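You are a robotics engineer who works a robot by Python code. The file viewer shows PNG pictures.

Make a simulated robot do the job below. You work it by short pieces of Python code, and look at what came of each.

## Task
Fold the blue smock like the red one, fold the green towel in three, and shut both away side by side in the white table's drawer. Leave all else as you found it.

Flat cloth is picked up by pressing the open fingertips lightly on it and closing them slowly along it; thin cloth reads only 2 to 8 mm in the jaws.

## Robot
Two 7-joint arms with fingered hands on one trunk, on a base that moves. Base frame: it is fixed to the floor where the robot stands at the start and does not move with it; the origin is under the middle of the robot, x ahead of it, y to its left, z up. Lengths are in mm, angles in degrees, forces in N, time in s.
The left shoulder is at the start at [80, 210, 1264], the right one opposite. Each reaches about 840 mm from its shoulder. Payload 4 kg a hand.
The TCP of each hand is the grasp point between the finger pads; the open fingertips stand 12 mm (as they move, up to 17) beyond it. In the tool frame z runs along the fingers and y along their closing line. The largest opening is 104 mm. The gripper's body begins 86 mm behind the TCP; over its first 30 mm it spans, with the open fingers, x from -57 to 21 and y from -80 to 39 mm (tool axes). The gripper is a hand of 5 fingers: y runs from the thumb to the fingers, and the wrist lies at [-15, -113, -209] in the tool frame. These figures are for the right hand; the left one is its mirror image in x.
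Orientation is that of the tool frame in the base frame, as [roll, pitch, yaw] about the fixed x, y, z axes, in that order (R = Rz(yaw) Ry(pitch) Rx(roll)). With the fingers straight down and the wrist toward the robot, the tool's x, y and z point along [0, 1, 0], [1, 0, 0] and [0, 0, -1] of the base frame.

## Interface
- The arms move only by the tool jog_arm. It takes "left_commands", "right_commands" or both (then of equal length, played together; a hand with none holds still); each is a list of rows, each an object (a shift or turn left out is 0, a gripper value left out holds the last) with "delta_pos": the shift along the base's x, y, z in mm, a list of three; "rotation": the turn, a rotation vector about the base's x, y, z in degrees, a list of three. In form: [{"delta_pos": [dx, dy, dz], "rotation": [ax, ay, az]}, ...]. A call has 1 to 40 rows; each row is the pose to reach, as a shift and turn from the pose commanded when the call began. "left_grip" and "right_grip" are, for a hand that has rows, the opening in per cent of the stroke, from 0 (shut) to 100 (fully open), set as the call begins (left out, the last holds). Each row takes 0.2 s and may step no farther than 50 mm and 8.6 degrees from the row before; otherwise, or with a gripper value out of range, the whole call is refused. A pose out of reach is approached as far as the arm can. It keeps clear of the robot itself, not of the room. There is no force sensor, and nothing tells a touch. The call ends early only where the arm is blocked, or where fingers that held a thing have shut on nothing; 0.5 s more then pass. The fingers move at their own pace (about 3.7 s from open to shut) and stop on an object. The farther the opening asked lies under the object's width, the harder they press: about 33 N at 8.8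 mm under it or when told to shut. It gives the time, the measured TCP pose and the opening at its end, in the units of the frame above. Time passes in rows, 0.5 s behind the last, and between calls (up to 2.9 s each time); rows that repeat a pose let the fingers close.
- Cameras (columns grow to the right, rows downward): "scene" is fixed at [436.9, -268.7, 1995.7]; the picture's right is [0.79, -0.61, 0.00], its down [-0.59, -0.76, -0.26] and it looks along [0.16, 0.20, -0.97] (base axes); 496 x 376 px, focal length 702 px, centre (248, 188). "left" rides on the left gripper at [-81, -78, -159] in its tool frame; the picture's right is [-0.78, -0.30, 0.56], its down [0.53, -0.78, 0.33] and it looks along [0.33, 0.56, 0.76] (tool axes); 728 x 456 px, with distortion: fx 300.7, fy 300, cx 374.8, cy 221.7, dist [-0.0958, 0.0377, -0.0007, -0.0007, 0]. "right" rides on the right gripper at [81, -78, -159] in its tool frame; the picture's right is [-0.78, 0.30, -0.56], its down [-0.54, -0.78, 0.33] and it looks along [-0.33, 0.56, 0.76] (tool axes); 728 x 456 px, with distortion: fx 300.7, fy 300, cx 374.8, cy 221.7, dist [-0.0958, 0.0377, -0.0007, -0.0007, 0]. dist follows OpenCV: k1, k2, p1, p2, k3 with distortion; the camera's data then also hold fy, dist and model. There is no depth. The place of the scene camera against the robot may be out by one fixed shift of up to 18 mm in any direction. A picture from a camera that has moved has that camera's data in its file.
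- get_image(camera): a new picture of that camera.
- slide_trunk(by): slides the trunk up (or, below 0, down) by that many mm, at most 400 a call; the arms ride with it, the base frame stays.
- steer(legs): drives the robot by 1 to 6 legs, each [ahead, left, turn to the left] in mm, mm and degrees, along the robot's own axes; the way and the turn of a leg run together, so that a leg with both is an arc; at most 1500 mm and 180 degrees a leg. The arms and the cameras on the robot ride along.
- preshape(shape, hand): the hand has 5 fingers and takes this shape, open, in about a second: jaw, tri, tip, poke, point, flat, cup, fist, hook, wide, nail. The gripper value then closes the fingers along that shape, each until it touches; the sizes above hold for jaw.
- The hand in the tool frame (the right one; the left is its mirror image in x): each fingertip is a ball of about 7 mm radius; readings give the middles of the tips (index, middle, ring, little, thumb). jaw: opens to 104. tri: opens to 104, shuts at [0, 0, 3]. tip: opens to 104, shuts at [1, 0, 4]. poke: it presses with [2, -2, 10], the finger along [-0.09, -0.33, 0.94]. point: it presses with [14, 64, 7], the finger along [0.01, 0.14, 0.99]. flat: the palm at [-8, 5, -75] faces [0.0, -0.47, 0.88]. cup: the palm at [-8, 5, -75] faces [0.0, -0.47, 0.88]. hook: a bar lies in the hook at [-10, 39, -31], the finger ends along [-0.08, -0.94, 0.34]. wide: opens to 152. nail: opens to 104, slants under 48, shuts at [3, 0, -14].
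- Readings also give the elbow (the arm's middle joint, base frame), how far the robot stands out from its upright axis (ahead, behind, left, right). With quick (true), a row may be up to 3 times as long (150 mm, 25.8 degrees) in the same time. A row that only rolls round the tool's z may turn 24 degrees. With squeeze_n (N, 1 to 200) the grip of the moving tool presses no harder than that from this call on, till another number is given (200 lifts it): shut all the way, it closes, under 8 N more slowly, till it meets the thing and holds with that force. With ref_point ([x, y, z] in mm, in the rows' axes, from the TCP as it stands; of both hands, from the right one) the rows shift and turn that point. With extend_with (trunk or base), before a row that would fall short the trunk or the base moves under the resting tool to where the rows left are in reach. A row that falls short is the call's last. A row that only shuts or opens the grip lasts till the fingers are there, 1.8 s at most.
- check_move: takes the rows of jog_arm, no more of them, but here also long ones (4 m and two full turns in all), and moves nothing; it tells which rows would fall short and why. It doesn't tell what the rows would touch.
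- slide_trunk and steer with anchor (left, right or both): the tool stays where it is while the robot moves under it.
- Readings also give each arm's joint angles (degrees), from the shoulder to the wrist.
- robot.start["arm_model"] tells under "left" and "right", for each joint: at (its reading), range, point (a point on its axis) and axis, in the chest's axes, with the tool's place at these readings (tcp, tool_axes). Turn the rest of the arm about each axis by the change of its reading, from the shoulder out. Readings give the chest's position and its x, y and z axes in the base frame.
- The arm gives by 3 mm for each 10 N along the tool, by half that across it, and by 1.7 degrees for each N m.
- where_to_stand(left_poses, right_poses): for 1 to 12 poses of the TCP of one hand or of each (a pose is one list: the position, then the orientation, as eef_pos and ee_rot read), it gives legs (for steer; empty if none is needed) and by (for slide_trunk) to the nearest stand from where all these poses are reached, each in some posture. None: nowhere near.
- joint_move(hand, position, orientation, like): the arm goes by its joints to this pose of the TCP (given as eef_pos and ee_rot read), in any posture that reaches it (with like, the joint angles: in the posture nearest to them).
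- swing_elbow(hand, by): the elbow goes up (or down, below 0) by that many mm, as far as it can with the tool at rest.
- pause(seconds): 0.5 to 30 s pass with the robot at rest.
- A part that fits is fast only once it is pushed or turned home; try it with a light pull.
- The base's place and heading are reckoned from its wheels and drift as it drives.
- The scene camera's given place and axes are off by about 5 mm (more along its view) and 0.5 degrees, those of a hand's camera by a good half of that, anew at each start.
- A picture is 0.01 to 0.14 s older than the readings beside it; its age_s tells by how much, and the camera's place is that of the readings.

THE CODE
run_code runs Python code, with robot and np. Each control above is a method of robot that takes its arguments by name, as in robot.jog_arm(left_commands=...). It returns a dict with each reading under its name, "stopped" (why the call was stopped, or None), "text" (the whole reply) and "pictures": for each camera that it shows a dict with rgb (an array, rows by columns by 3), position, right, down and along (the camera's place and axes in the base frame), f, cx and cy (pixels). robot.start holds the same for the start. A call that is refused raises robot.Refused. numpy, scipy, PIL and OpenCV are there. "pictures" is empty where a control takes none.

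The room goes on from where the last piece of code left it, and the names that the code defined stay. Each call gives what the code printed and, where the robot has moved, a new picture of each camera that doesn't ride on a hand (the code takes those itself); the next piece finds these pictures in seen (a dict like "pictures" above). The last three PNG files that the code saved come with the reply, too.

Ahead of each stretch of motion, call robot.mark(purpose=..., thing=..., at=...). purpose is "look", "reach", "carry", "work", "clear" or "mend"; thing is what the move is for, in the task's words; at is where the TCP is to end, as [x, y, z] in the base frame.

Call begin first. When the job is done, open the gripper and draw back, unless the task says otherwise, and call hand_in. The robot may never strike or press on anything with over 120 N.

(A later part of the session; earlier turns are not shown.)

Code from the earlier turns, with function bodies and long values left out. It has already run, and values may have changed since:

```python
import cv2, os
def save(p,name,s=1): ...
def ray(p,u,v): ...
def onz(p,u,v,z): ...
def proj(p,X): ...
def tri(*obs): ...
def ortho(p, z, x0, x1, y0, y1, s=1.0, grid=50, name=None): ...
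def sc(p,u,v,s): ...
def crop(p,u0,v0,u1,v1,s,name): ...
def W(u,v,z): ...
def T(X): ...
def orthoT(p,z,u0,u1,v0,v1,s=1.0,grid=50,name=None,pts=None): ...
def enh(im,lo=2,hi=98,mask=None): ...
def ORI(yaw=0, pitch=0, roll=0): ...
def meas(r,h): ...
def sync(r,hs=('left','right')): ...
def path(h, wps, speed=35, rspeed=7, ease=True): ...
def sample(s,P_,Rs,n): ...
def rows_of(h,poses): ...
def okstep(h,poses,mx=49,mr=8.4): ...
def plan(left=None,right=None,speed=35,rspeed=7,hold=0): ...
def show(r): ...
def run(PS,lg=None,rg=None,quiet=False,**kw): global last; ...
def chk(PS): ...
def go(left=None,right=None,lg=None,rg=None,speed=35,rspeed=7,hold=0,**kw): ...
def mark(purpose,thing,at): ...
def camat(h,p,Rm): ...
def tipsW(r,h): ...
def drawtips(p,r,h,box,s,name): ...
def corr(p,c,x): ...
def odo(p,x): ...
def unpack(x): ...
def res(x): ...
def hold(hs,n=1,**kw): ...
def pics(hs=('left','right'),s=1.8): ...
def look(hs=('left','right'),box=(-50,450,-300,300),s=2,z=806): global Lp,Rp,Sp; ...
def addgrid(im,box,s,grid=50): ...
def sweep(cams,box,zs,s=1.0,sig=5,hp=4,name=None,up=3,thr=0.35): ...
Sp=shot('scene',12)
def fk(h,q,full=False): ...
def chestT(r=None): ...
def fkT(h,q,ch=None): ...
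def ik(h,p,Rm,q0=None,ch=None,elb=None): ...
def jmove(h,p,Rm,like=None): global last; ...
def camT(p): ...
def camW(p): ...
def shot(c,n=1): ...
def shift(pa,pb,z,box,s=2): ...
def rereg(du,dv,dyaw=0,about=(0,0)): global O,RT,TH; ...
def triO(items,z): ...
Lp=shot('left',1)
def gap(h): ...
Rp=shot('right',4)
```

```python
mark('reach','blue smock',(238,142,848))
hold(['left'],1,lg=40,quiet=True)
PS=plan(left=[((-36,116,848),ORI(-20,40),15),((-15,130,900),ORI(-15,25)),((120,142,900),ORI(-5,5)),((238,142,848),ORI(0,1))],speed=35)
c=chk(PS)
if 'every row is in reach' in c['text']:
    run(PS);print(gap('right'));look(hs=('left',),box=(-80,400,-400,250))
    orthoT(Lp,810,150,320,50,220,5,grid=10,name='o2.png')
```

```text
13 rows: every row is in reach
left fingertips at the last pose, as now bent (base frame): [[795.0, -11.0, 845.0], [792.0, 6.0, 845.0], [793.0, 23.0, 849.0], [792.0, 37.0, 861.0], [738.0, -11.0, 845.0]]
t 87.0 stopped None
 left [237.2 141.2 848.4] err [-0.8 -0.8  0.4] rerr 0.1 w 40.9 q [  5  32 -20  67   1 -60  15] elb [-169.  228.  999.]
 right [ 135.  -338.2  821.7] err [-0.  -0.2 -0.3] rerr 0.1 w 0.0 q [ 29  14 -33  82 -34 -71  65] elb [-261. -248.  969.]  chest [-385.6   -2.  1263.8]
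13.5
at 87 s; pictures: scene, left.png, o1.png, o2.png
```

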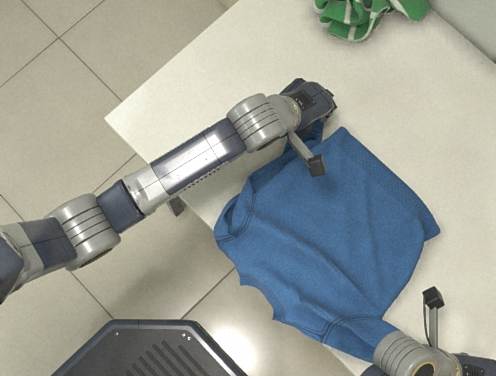

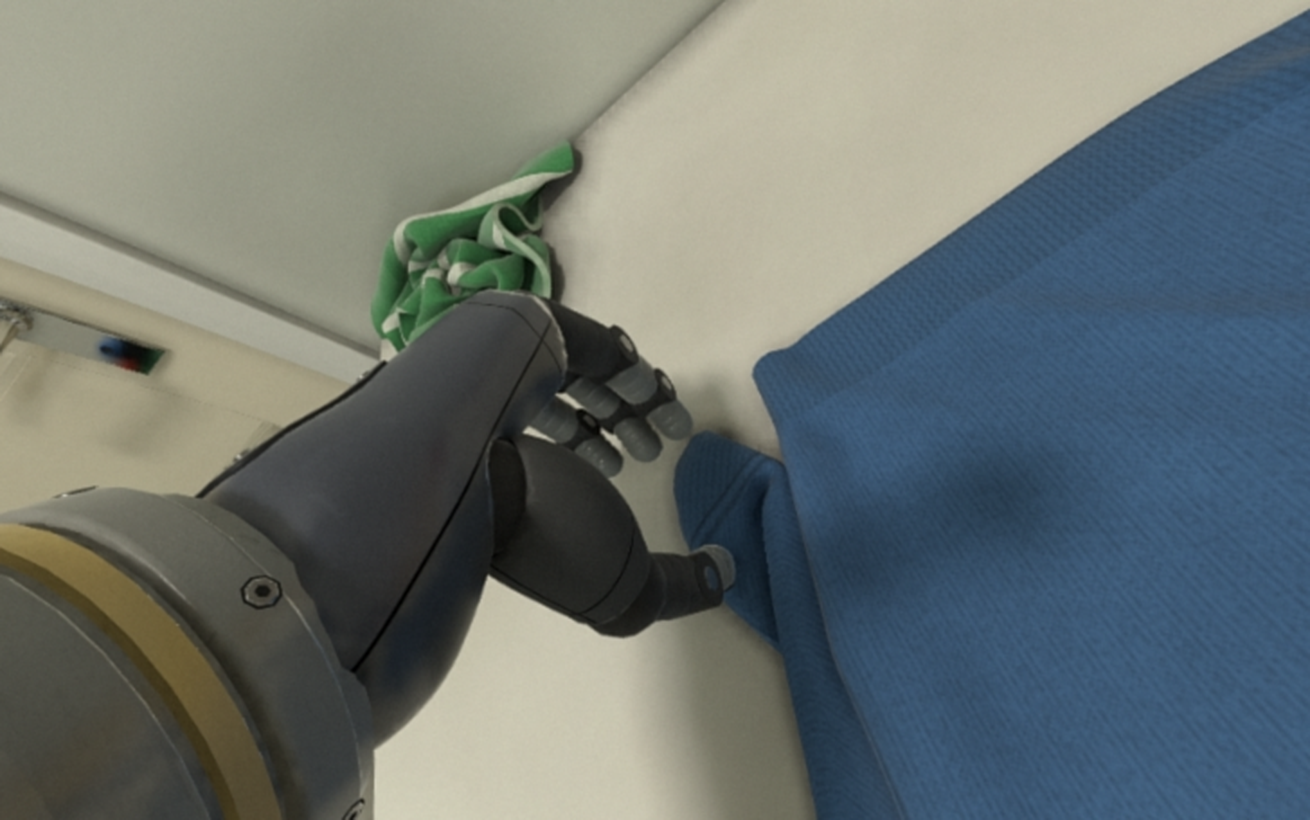

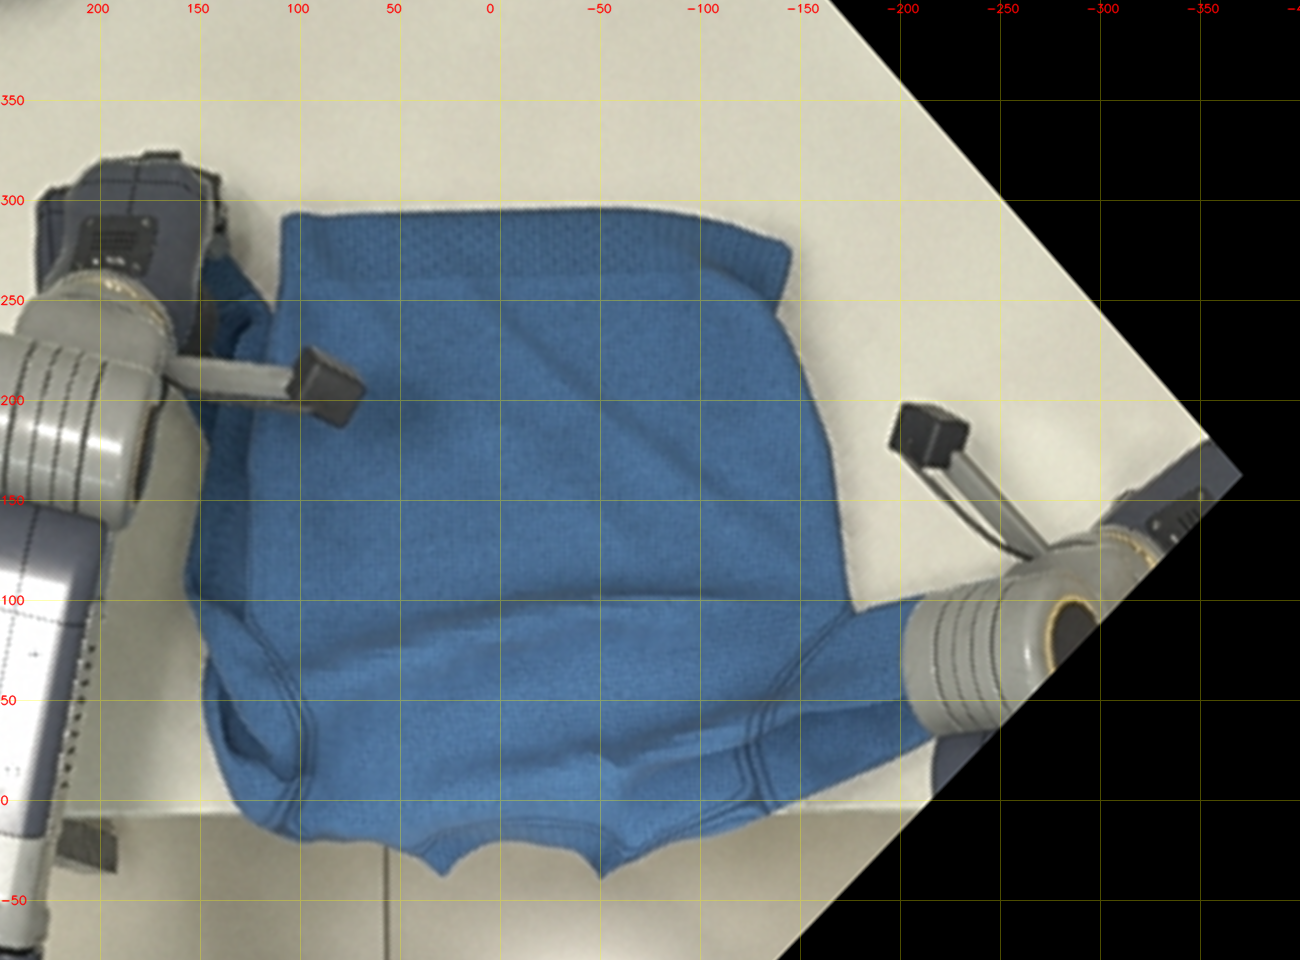

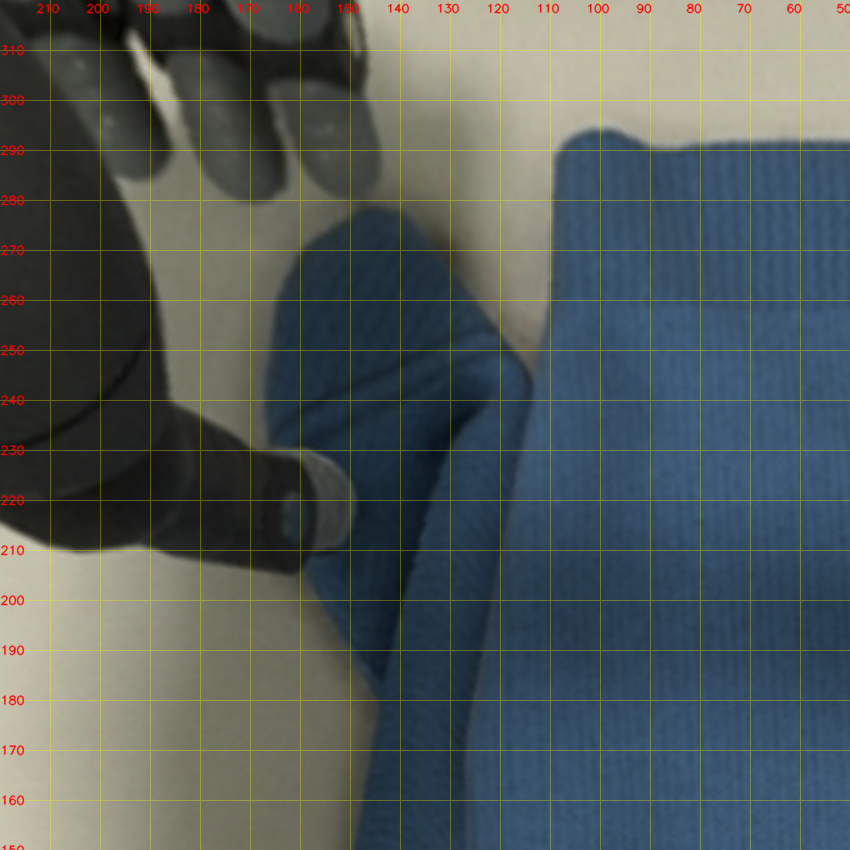

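```python
mark('reach','blue smock',(241,148,811))
go(left=[((241,148,830),None,12),((241,148,811),None,7)],quiet=True)
hold(['left'],1,lg=0,squeeze_n=7);print(gap('left'))
mark('mend','blue smock',(150,322,826))
go(left=[((232,175,850),ORI(8,0),20),((195,265,862),ORI(30,5)),((152,328,845),ORI(50,10),18),((150,322,826),None,10)],speed=26)
print(gap('left'),gap('right'));look(hs=('left',),box=(-80,400,-300,400),s=1.8)
```

```text
t 90.8 stopped None
 left [241.9 147.  814.3] err [ 0.9 -1.   3.3] rerr 0.3 w 0.0 q [  5  31 -19  61   1 -53  15] elb [-171.  227.  998.]
 right [ 135.  -338.2  821.5] err [-0.  -0.2 -0.5] rerr 0.1 w 0.0 q [ 29  14 -33  82 -34 -71  65] elb [-261. -249.  969.]  chest [-386.2   -2.2 1263.8]
15.8
t 94.7 stopped None
 left [149.7 322.1 826.2] err [-0.3  0.1  0.2] rerr 0.2 w 0.0 q [ 10  14 -11  81 -35 -66  57] elb [-256.  222.  968.]
 right [ 135.6 -338.1  821.5] err [ 0.6 -0.1 -0.5] rerr 0.1 w 0.0 q [ 29  14 -33  82 -34 -71  65] elb [-261. -249.  969.]  chest [-385.5   -1.8 1263.8]
15.8 13.5
at 95 s; pictures: scene, left.png, o1.png
```

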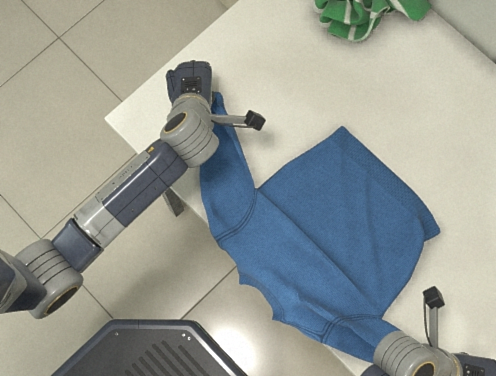

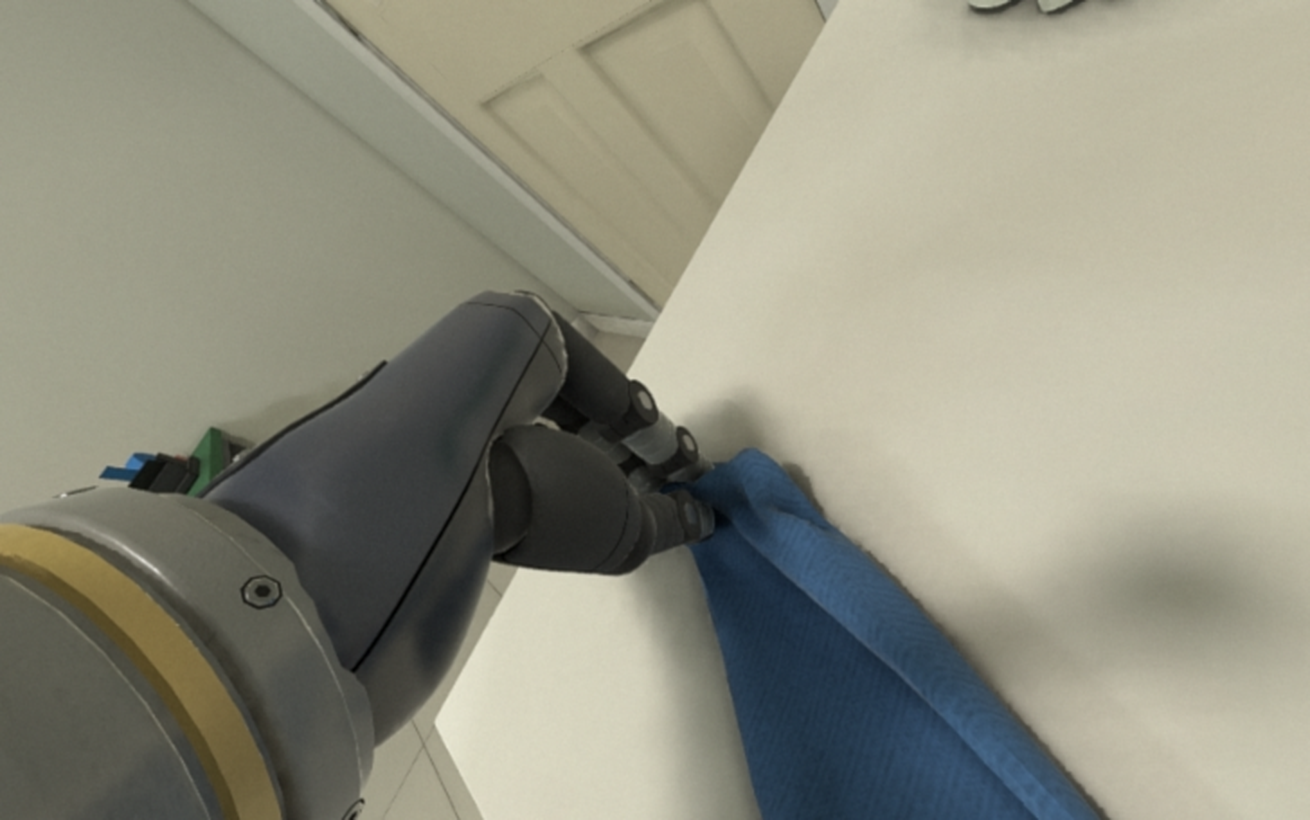

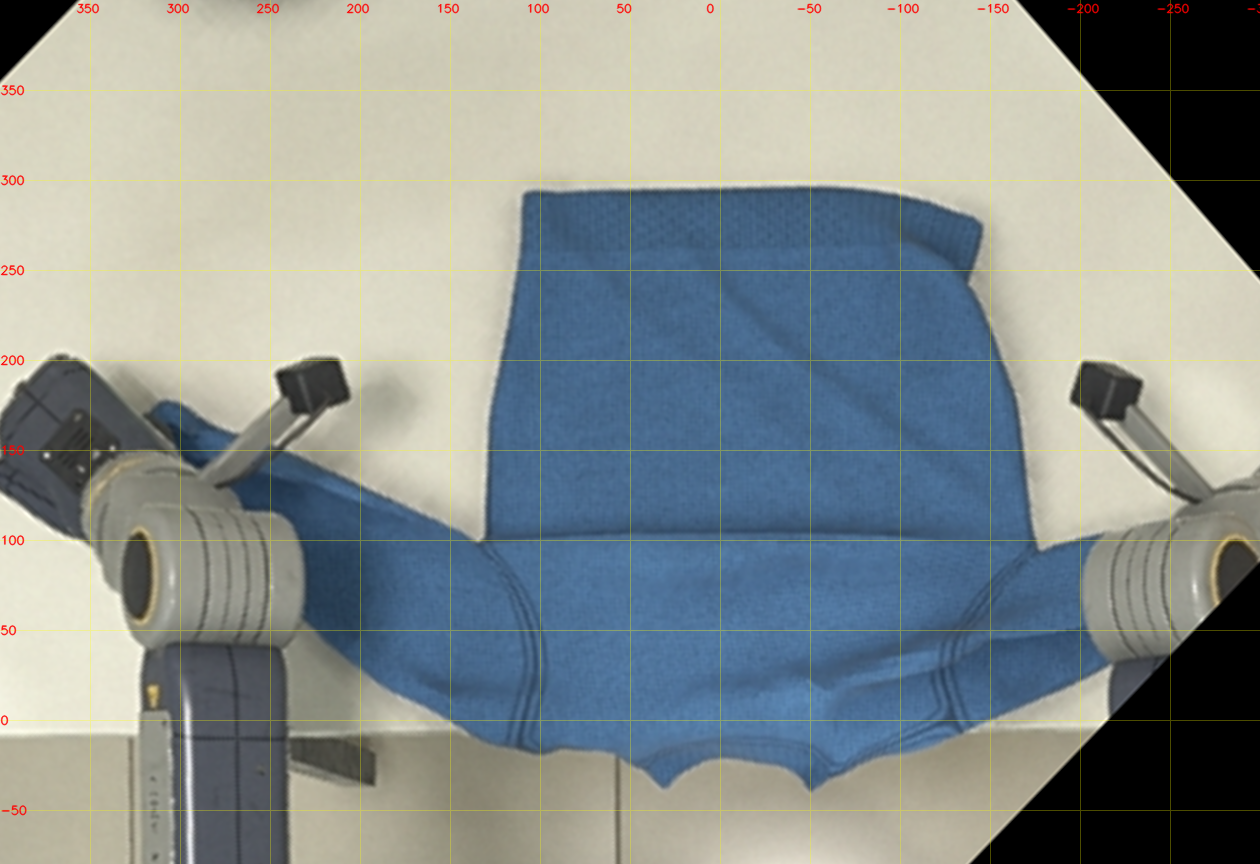

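```python
mark('work','blue smock',(185,88,845))
PS=plan(right=[((150,-305,900),ORI(-45,5),22),((172,-205,985),ORI(-30,0)),((182,-95,1005),ORI(-15,0,8)),((186,15,955),ORI(0,0,15)),((186,88,858),ORI(5,0,15),22)],speed=28)
c=chk(PS)
if 'every row is in reach' in c['text']:
    run(PS);print(gap('left'),gap('right'));look(hs=('right','left'),box=(-80,400,-300,400),s=1.8)
```

```text
23 rows: every row is in reach
right fingertips at the last pose, as now bent (base frame): [[722.0, -59.0, 856.0], [728.0, -76.0, 850.0], [727.0, -94.0, 851.0], [732.0, -111.0, 858.0], [712.0, -69.0, 854.0]]
t 100.4 stopped None
 left [149.2 322.5 826.3] err [-0.8  0.5  0.3] rerr 0.2 w 0.0 q [ 10  14 -11  81 -35 -66  57] elb [-257.  222.  968.]
 right [186.5  88.3 858.3] err [0.5 0.3 0.3] rerr 0.2 w 0.0 q [ -9  37 -38  64   8 -57  46] elb [-138. -197. 1016.]  chest [-385.   -1. 1264.]
15.8 12.7
at 101 s; pictures: scene, left.png, right.png, o1.png
```

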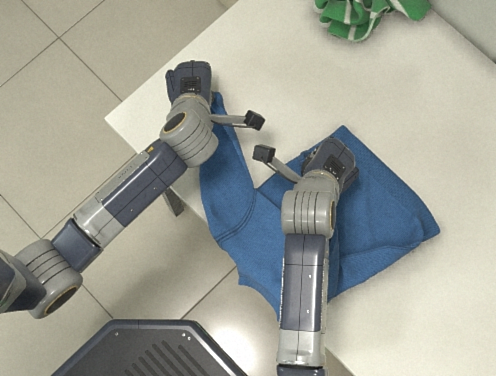

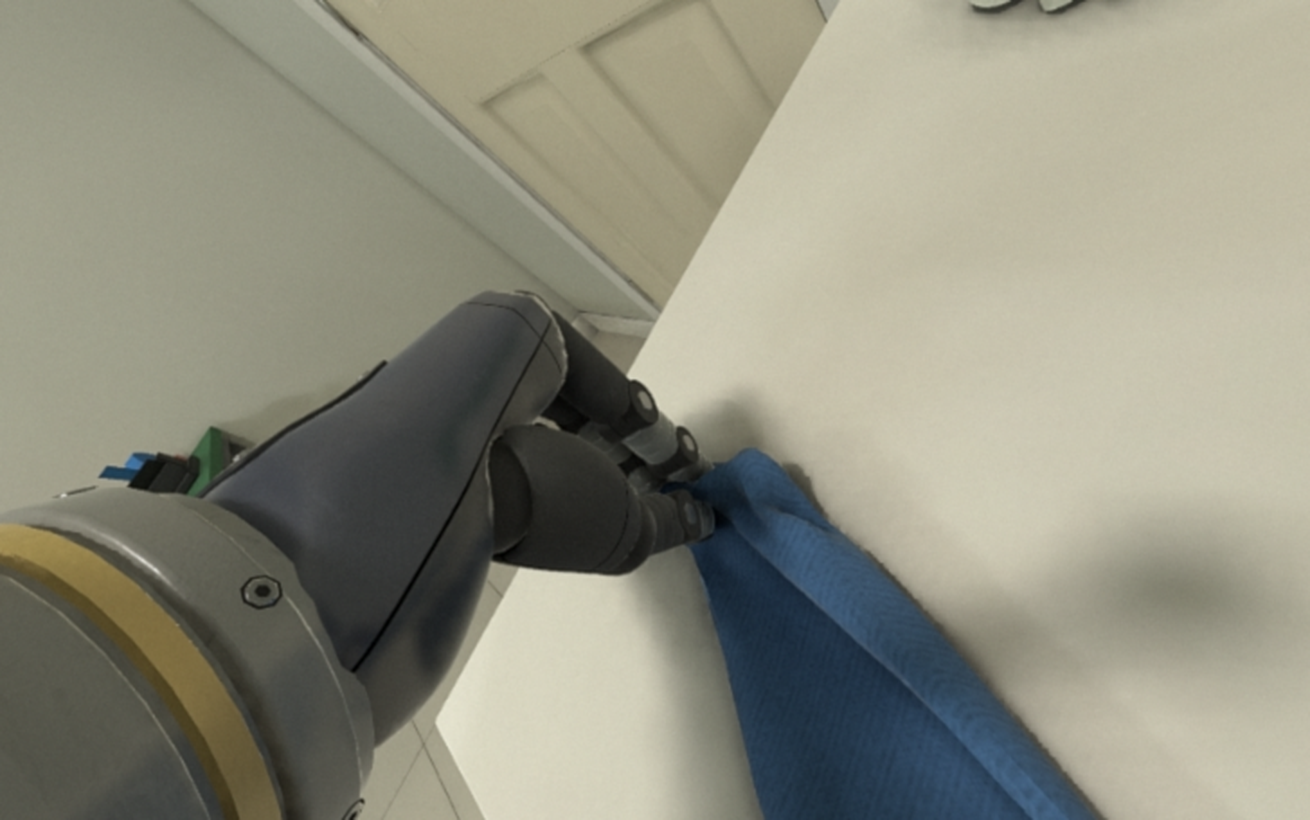

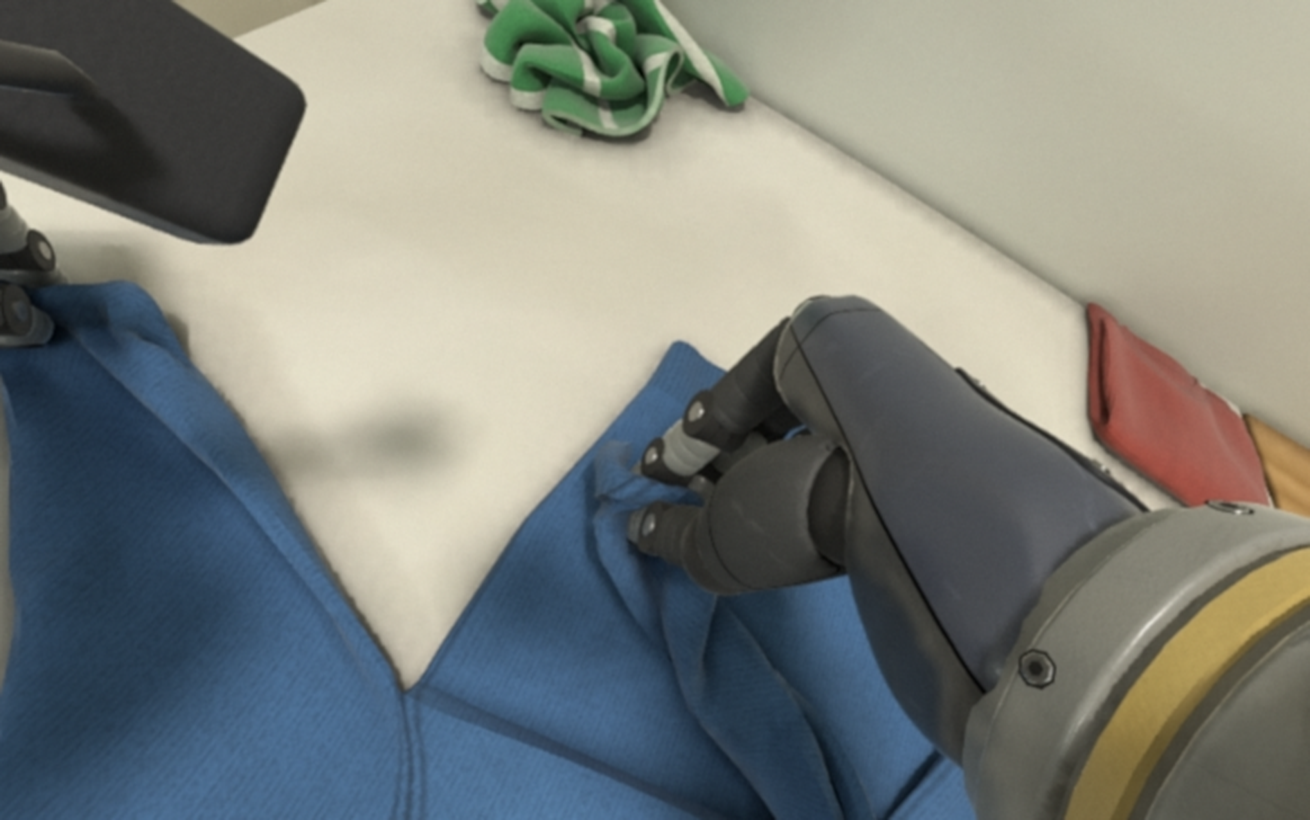

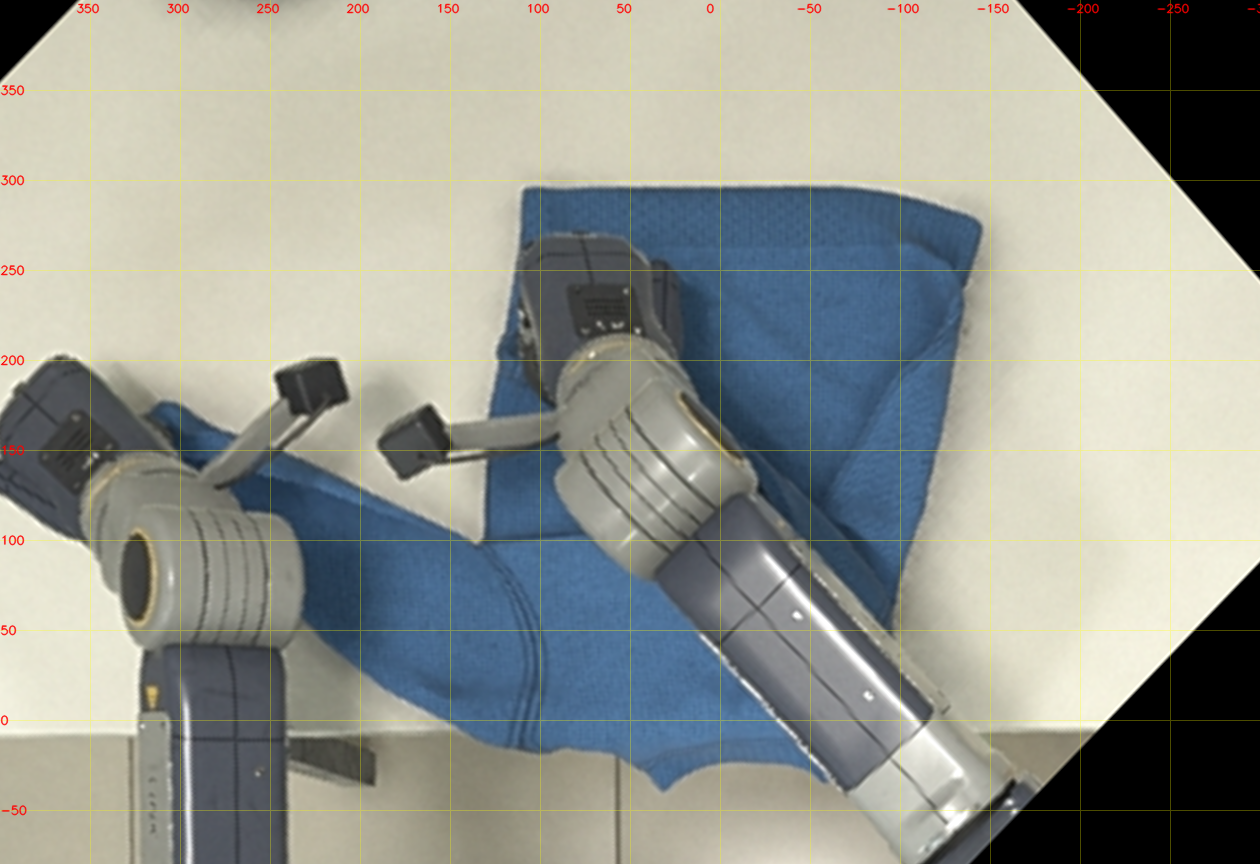

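```python
mark('work','blue smock',(248,-42,832))
go(right=[((205,40,885),ORI(8,0,10)),((235,-25,870),ORI(10,0,3)),((248,-42,832),ORI(10,0),14)],speed=22)
print(gap('left'),gap('right'));look(hs=('right',),box=(-80,400,-300,400),s=1.8)
```

```text
t 103.0 stopped None
 left [149.2 322.3 826.3] err [-0.8  0.3  0.3] rerr 0.2 w 0.0 q [ 10  14 -11  81 -35 -66  57] elb [-257.  222.  968.]
 right [247.9 -42.  832.3] err [-0.1  0.   0.3] rerr 0.1 w 0.0 q [  3  41 -40  55  11 -54  24] elb [-121. -233. 1029.]  chest [-384.9   -1.3 1264. ]
15.8 12.7
at 107 s; pictures: scene, right.png, o1.png
```

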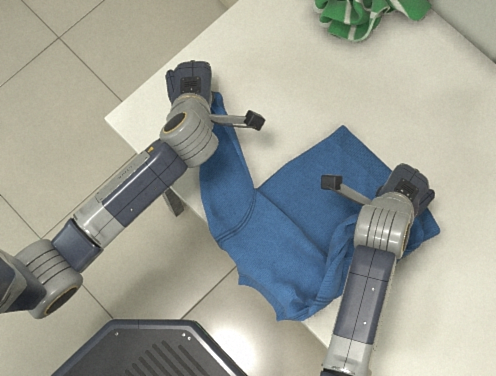

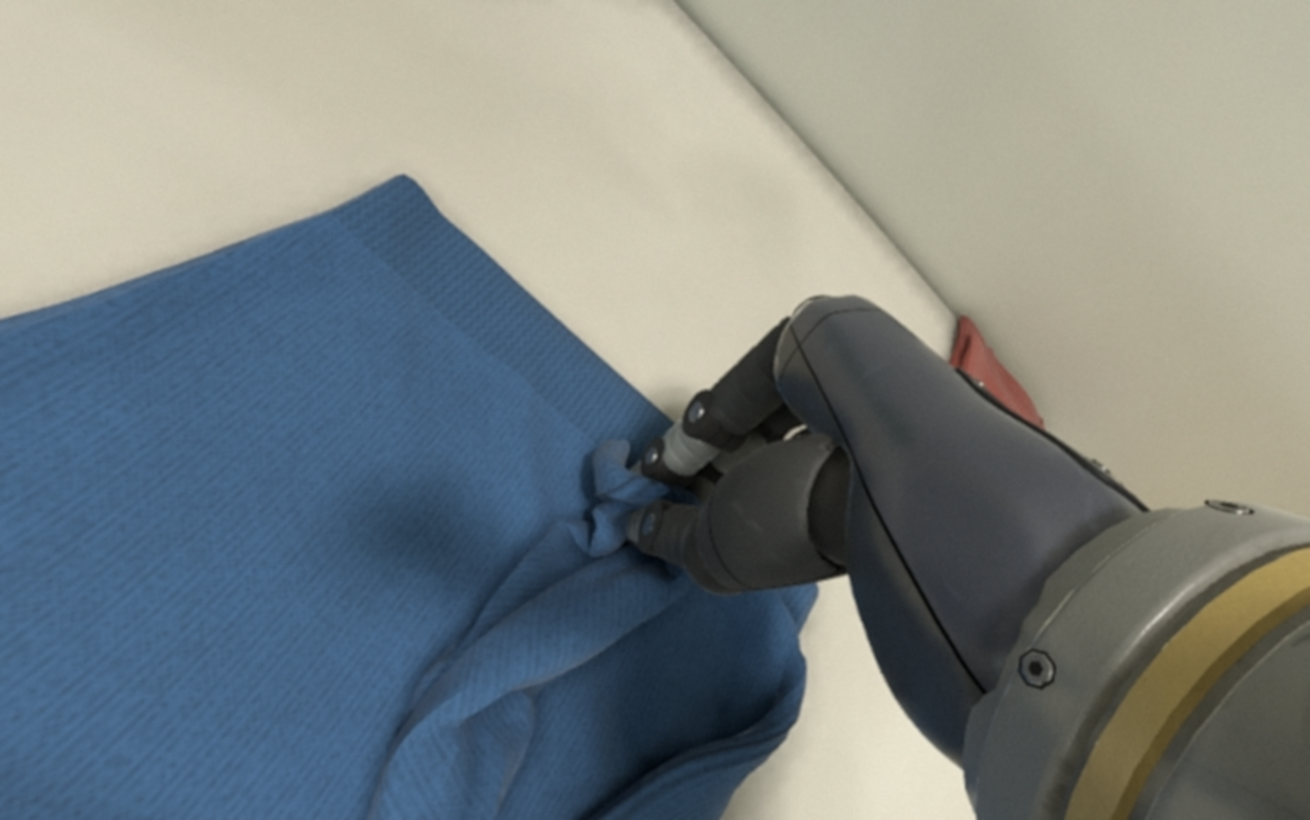

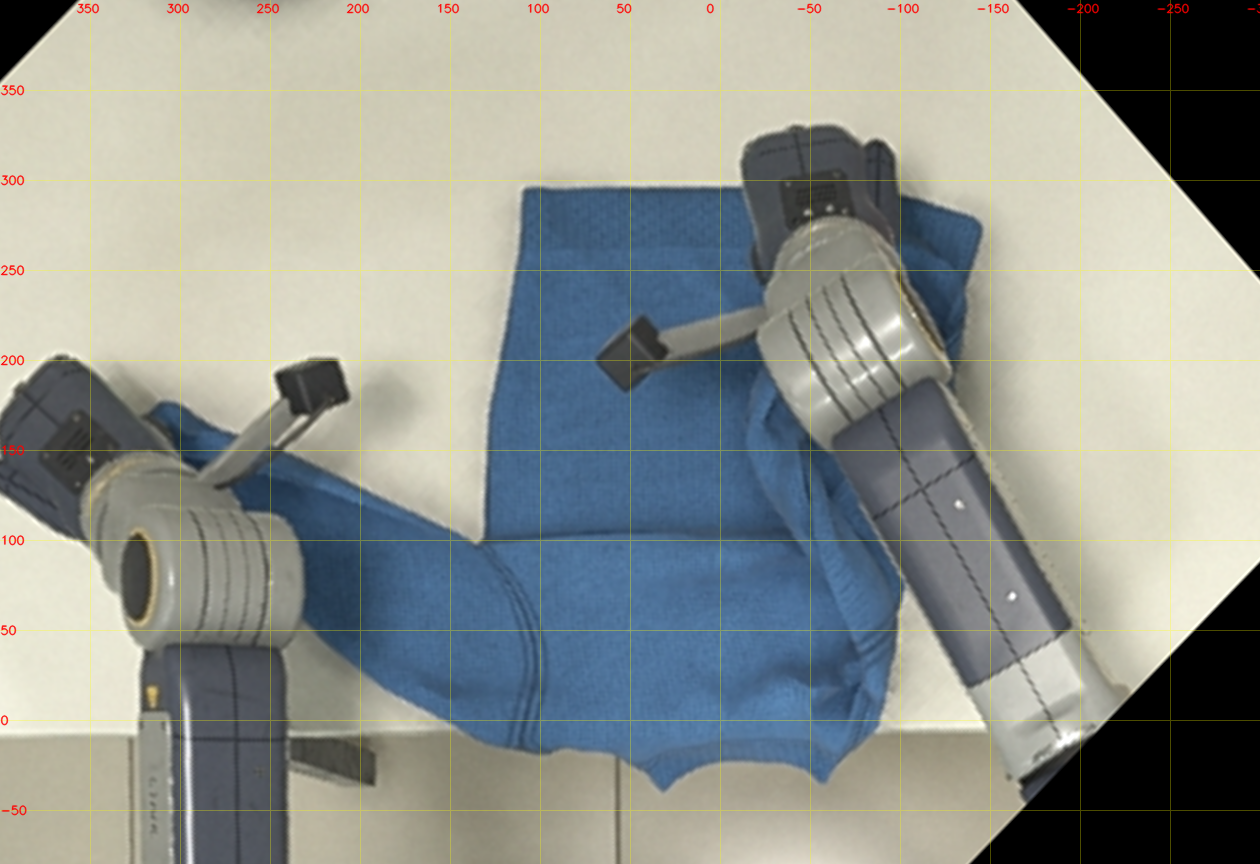

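```python
mark('clear','blue smock',(215,-330,900))
go(right=[((248,-42,824),None)],speed=10,quiet=True)
hold(['right'],1,rg=40,quiet=True)
go(right=[((248,-48,870),ORI(12,0),20),((235,-180,900),ORI(25,0)),((215,-335,900),ORI(35,0))],speed=40)
look(hs=(),box=(-80,400,-300,400),s=1.8);os.replace('o1.png','o0.png')
mark('work','blue smock',(190,-155,858))
PS=plan(left=[((162,288,910),ORI(42,5),22),((180,180,1005),ORI(28,0)),((187,55,1030),ORI(15,0,-8)),((190,-70,975),ORI(0,0,-15)),((190,-152,862),ORI(-8,0,-15),22)],speed=28)
c=chk(PS)
if 'every row is in reach' in c['text']:
    run(PS);print(gap('left'));look(hs=('right',),box=(-80,400,-300,400),s=1.8)
```

```text
t 113.5 stopped None
 left [149.3 321.6 826.6] err [-0.7 -0.4  0.6] rerr 0.1 w 0.0 q [ 10  14 -11  81 -35 -66  57] elb [-257.  222.  969.]
 right [ 215.  -334.9  899.6] err [-0.   0.1 -0.4] rerr 0.2 w 42.0 q [ 42  46 -34  59  52 -74 -50] elb [-161. -355. 1045.]  chest [-385.    -2.5 1264.7]
26 rows: every row is in reach
left fingertips at the last pose, as now bent (base frame): [[755.0, -313.0, 859.0], [756.0, -297.0, 855.0], [750.0, -279.0, 854.0], [753.0, -261.0, 863.0], [740.0, -305.0, 857.0]]
t 119.3 stopped None
 left [ 189.3 -152.5  862.3] err [-0.7 -0.5  0.3] rerr 0.2 w 0.0 q [-26  42 -20  52   2 -55  42] elb [-138.  134. 1029.]
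 right [ 215.  -335.3  899.6] err [ 0.  -0.3 -0.4] rerr 0.2 w 42.0 q [ 42  46 -34  59  52 -74 -49] elb [-161. -355. 1044.]  chest [-384.6   -3.4 1263.5]
15.2
at 119 s; pictures: scene, o0.png, right.png, o1.png
```

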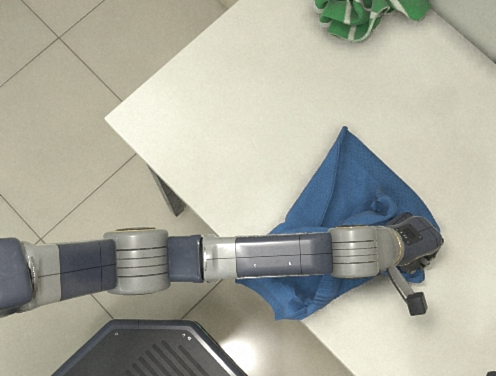

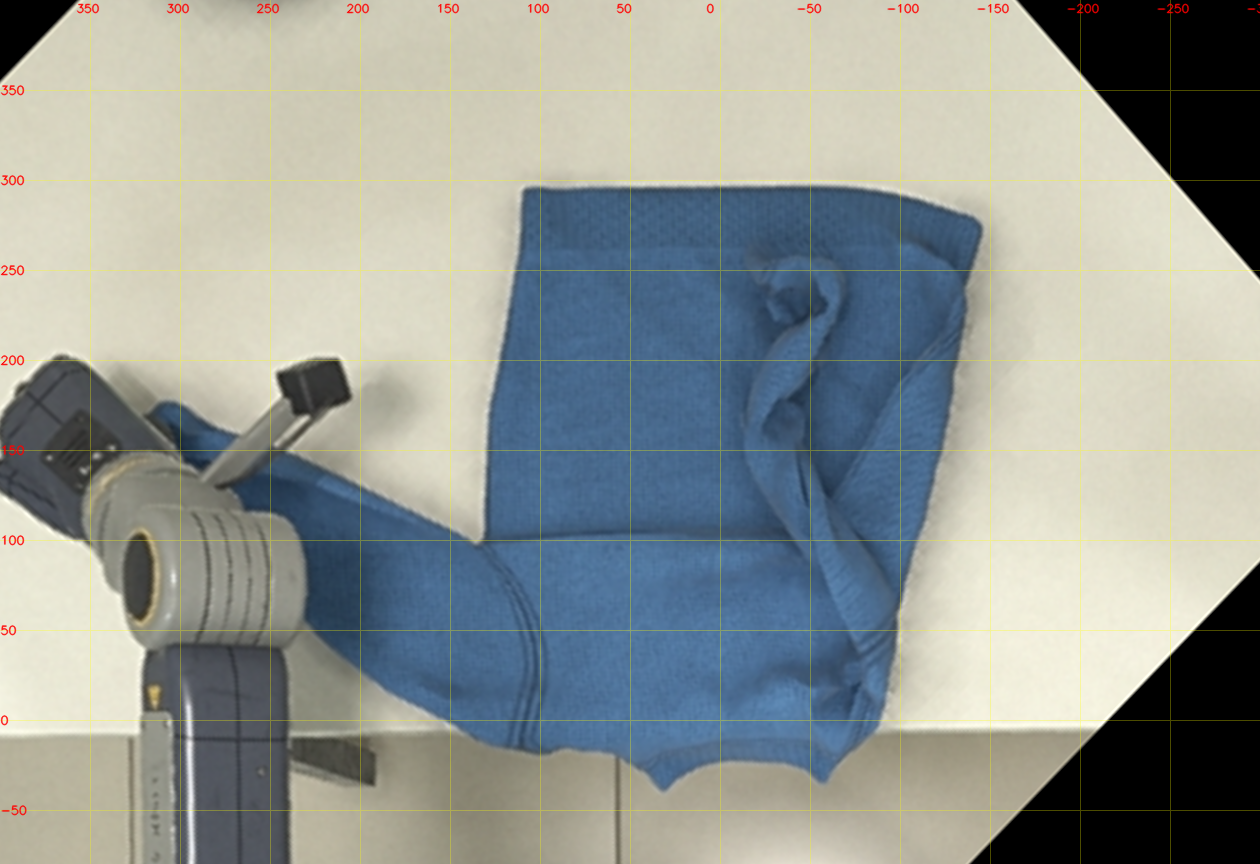

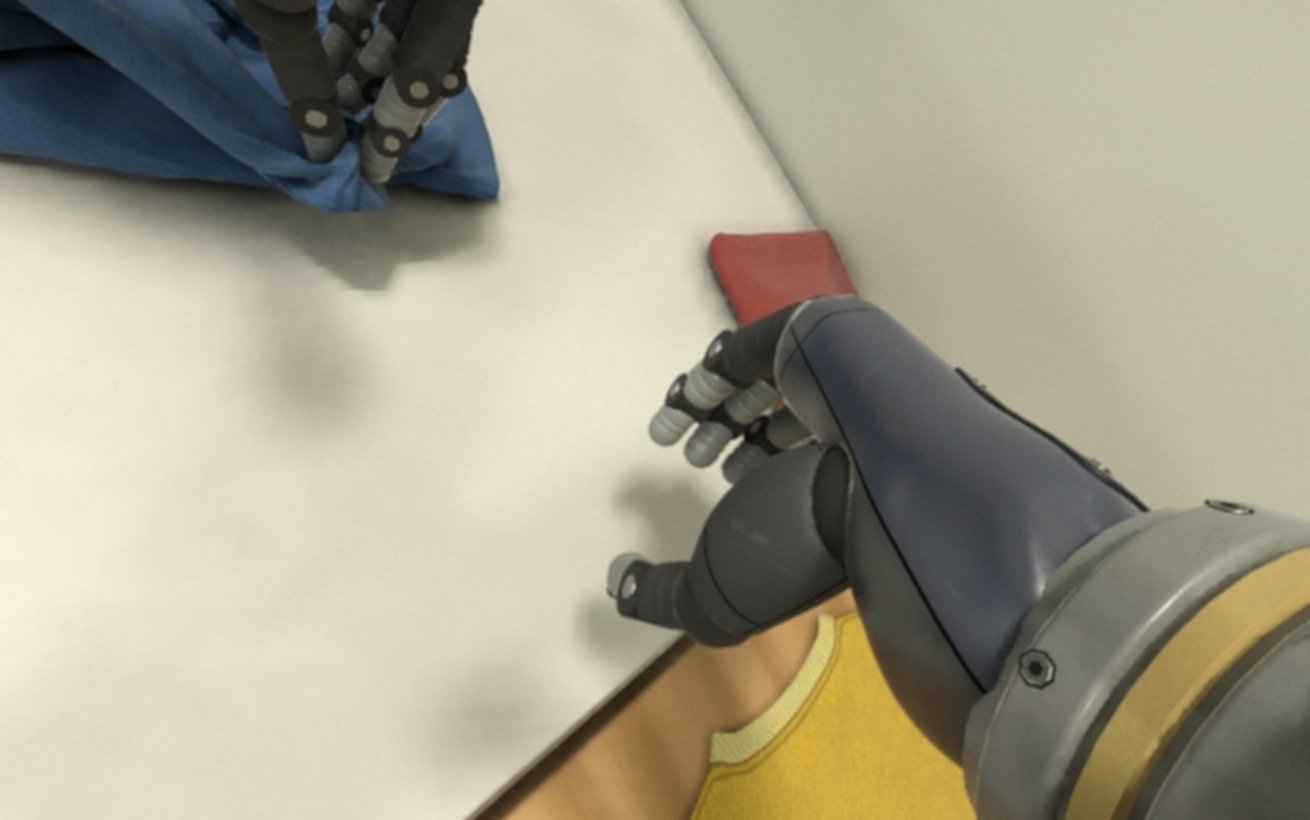

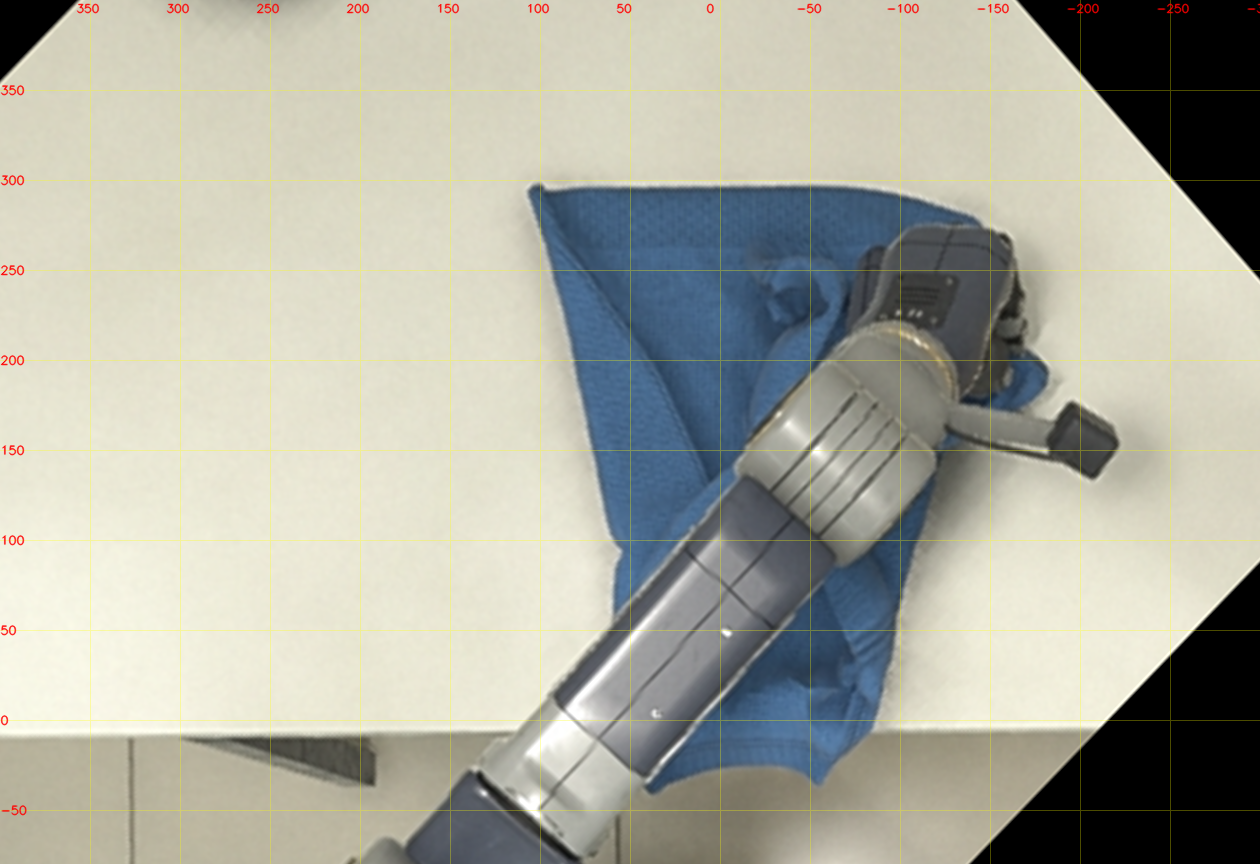

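```python
mark('work','blue smock',(258,22,830))
go(left=[((198,-115,912),ORI(-8,0,-10)),((218,-45,932),ORI(-3,0,0)),((245,15,885),ORI(0,0,5)),((258,24,828),ORI(0,0),14)],speed=22)
look(hs=('right','left'),box=(-80,400,-250,250),s=2.2)
```

```text
t 122.9 stopped None
 left [257.4  23.9 828.7] err [-0.6 -0.1  0.7] rerr 0.2 w 0.0 q [-12  42 -20  49  -6 -56  33] elb [-126.  178. 1027.]
 right [ 215.1 -335.3  899.6] err [ 0.1 -0.3 -0.4] rerr 0.2 w 42.0 q [ 42  46 -34  59  52 -74 -49] elb [-161. -355. 1044.]  chest [-384.5   -3.  1263.5]
at 123 s; pictures: scene, left.png, right.png, o1.png
```

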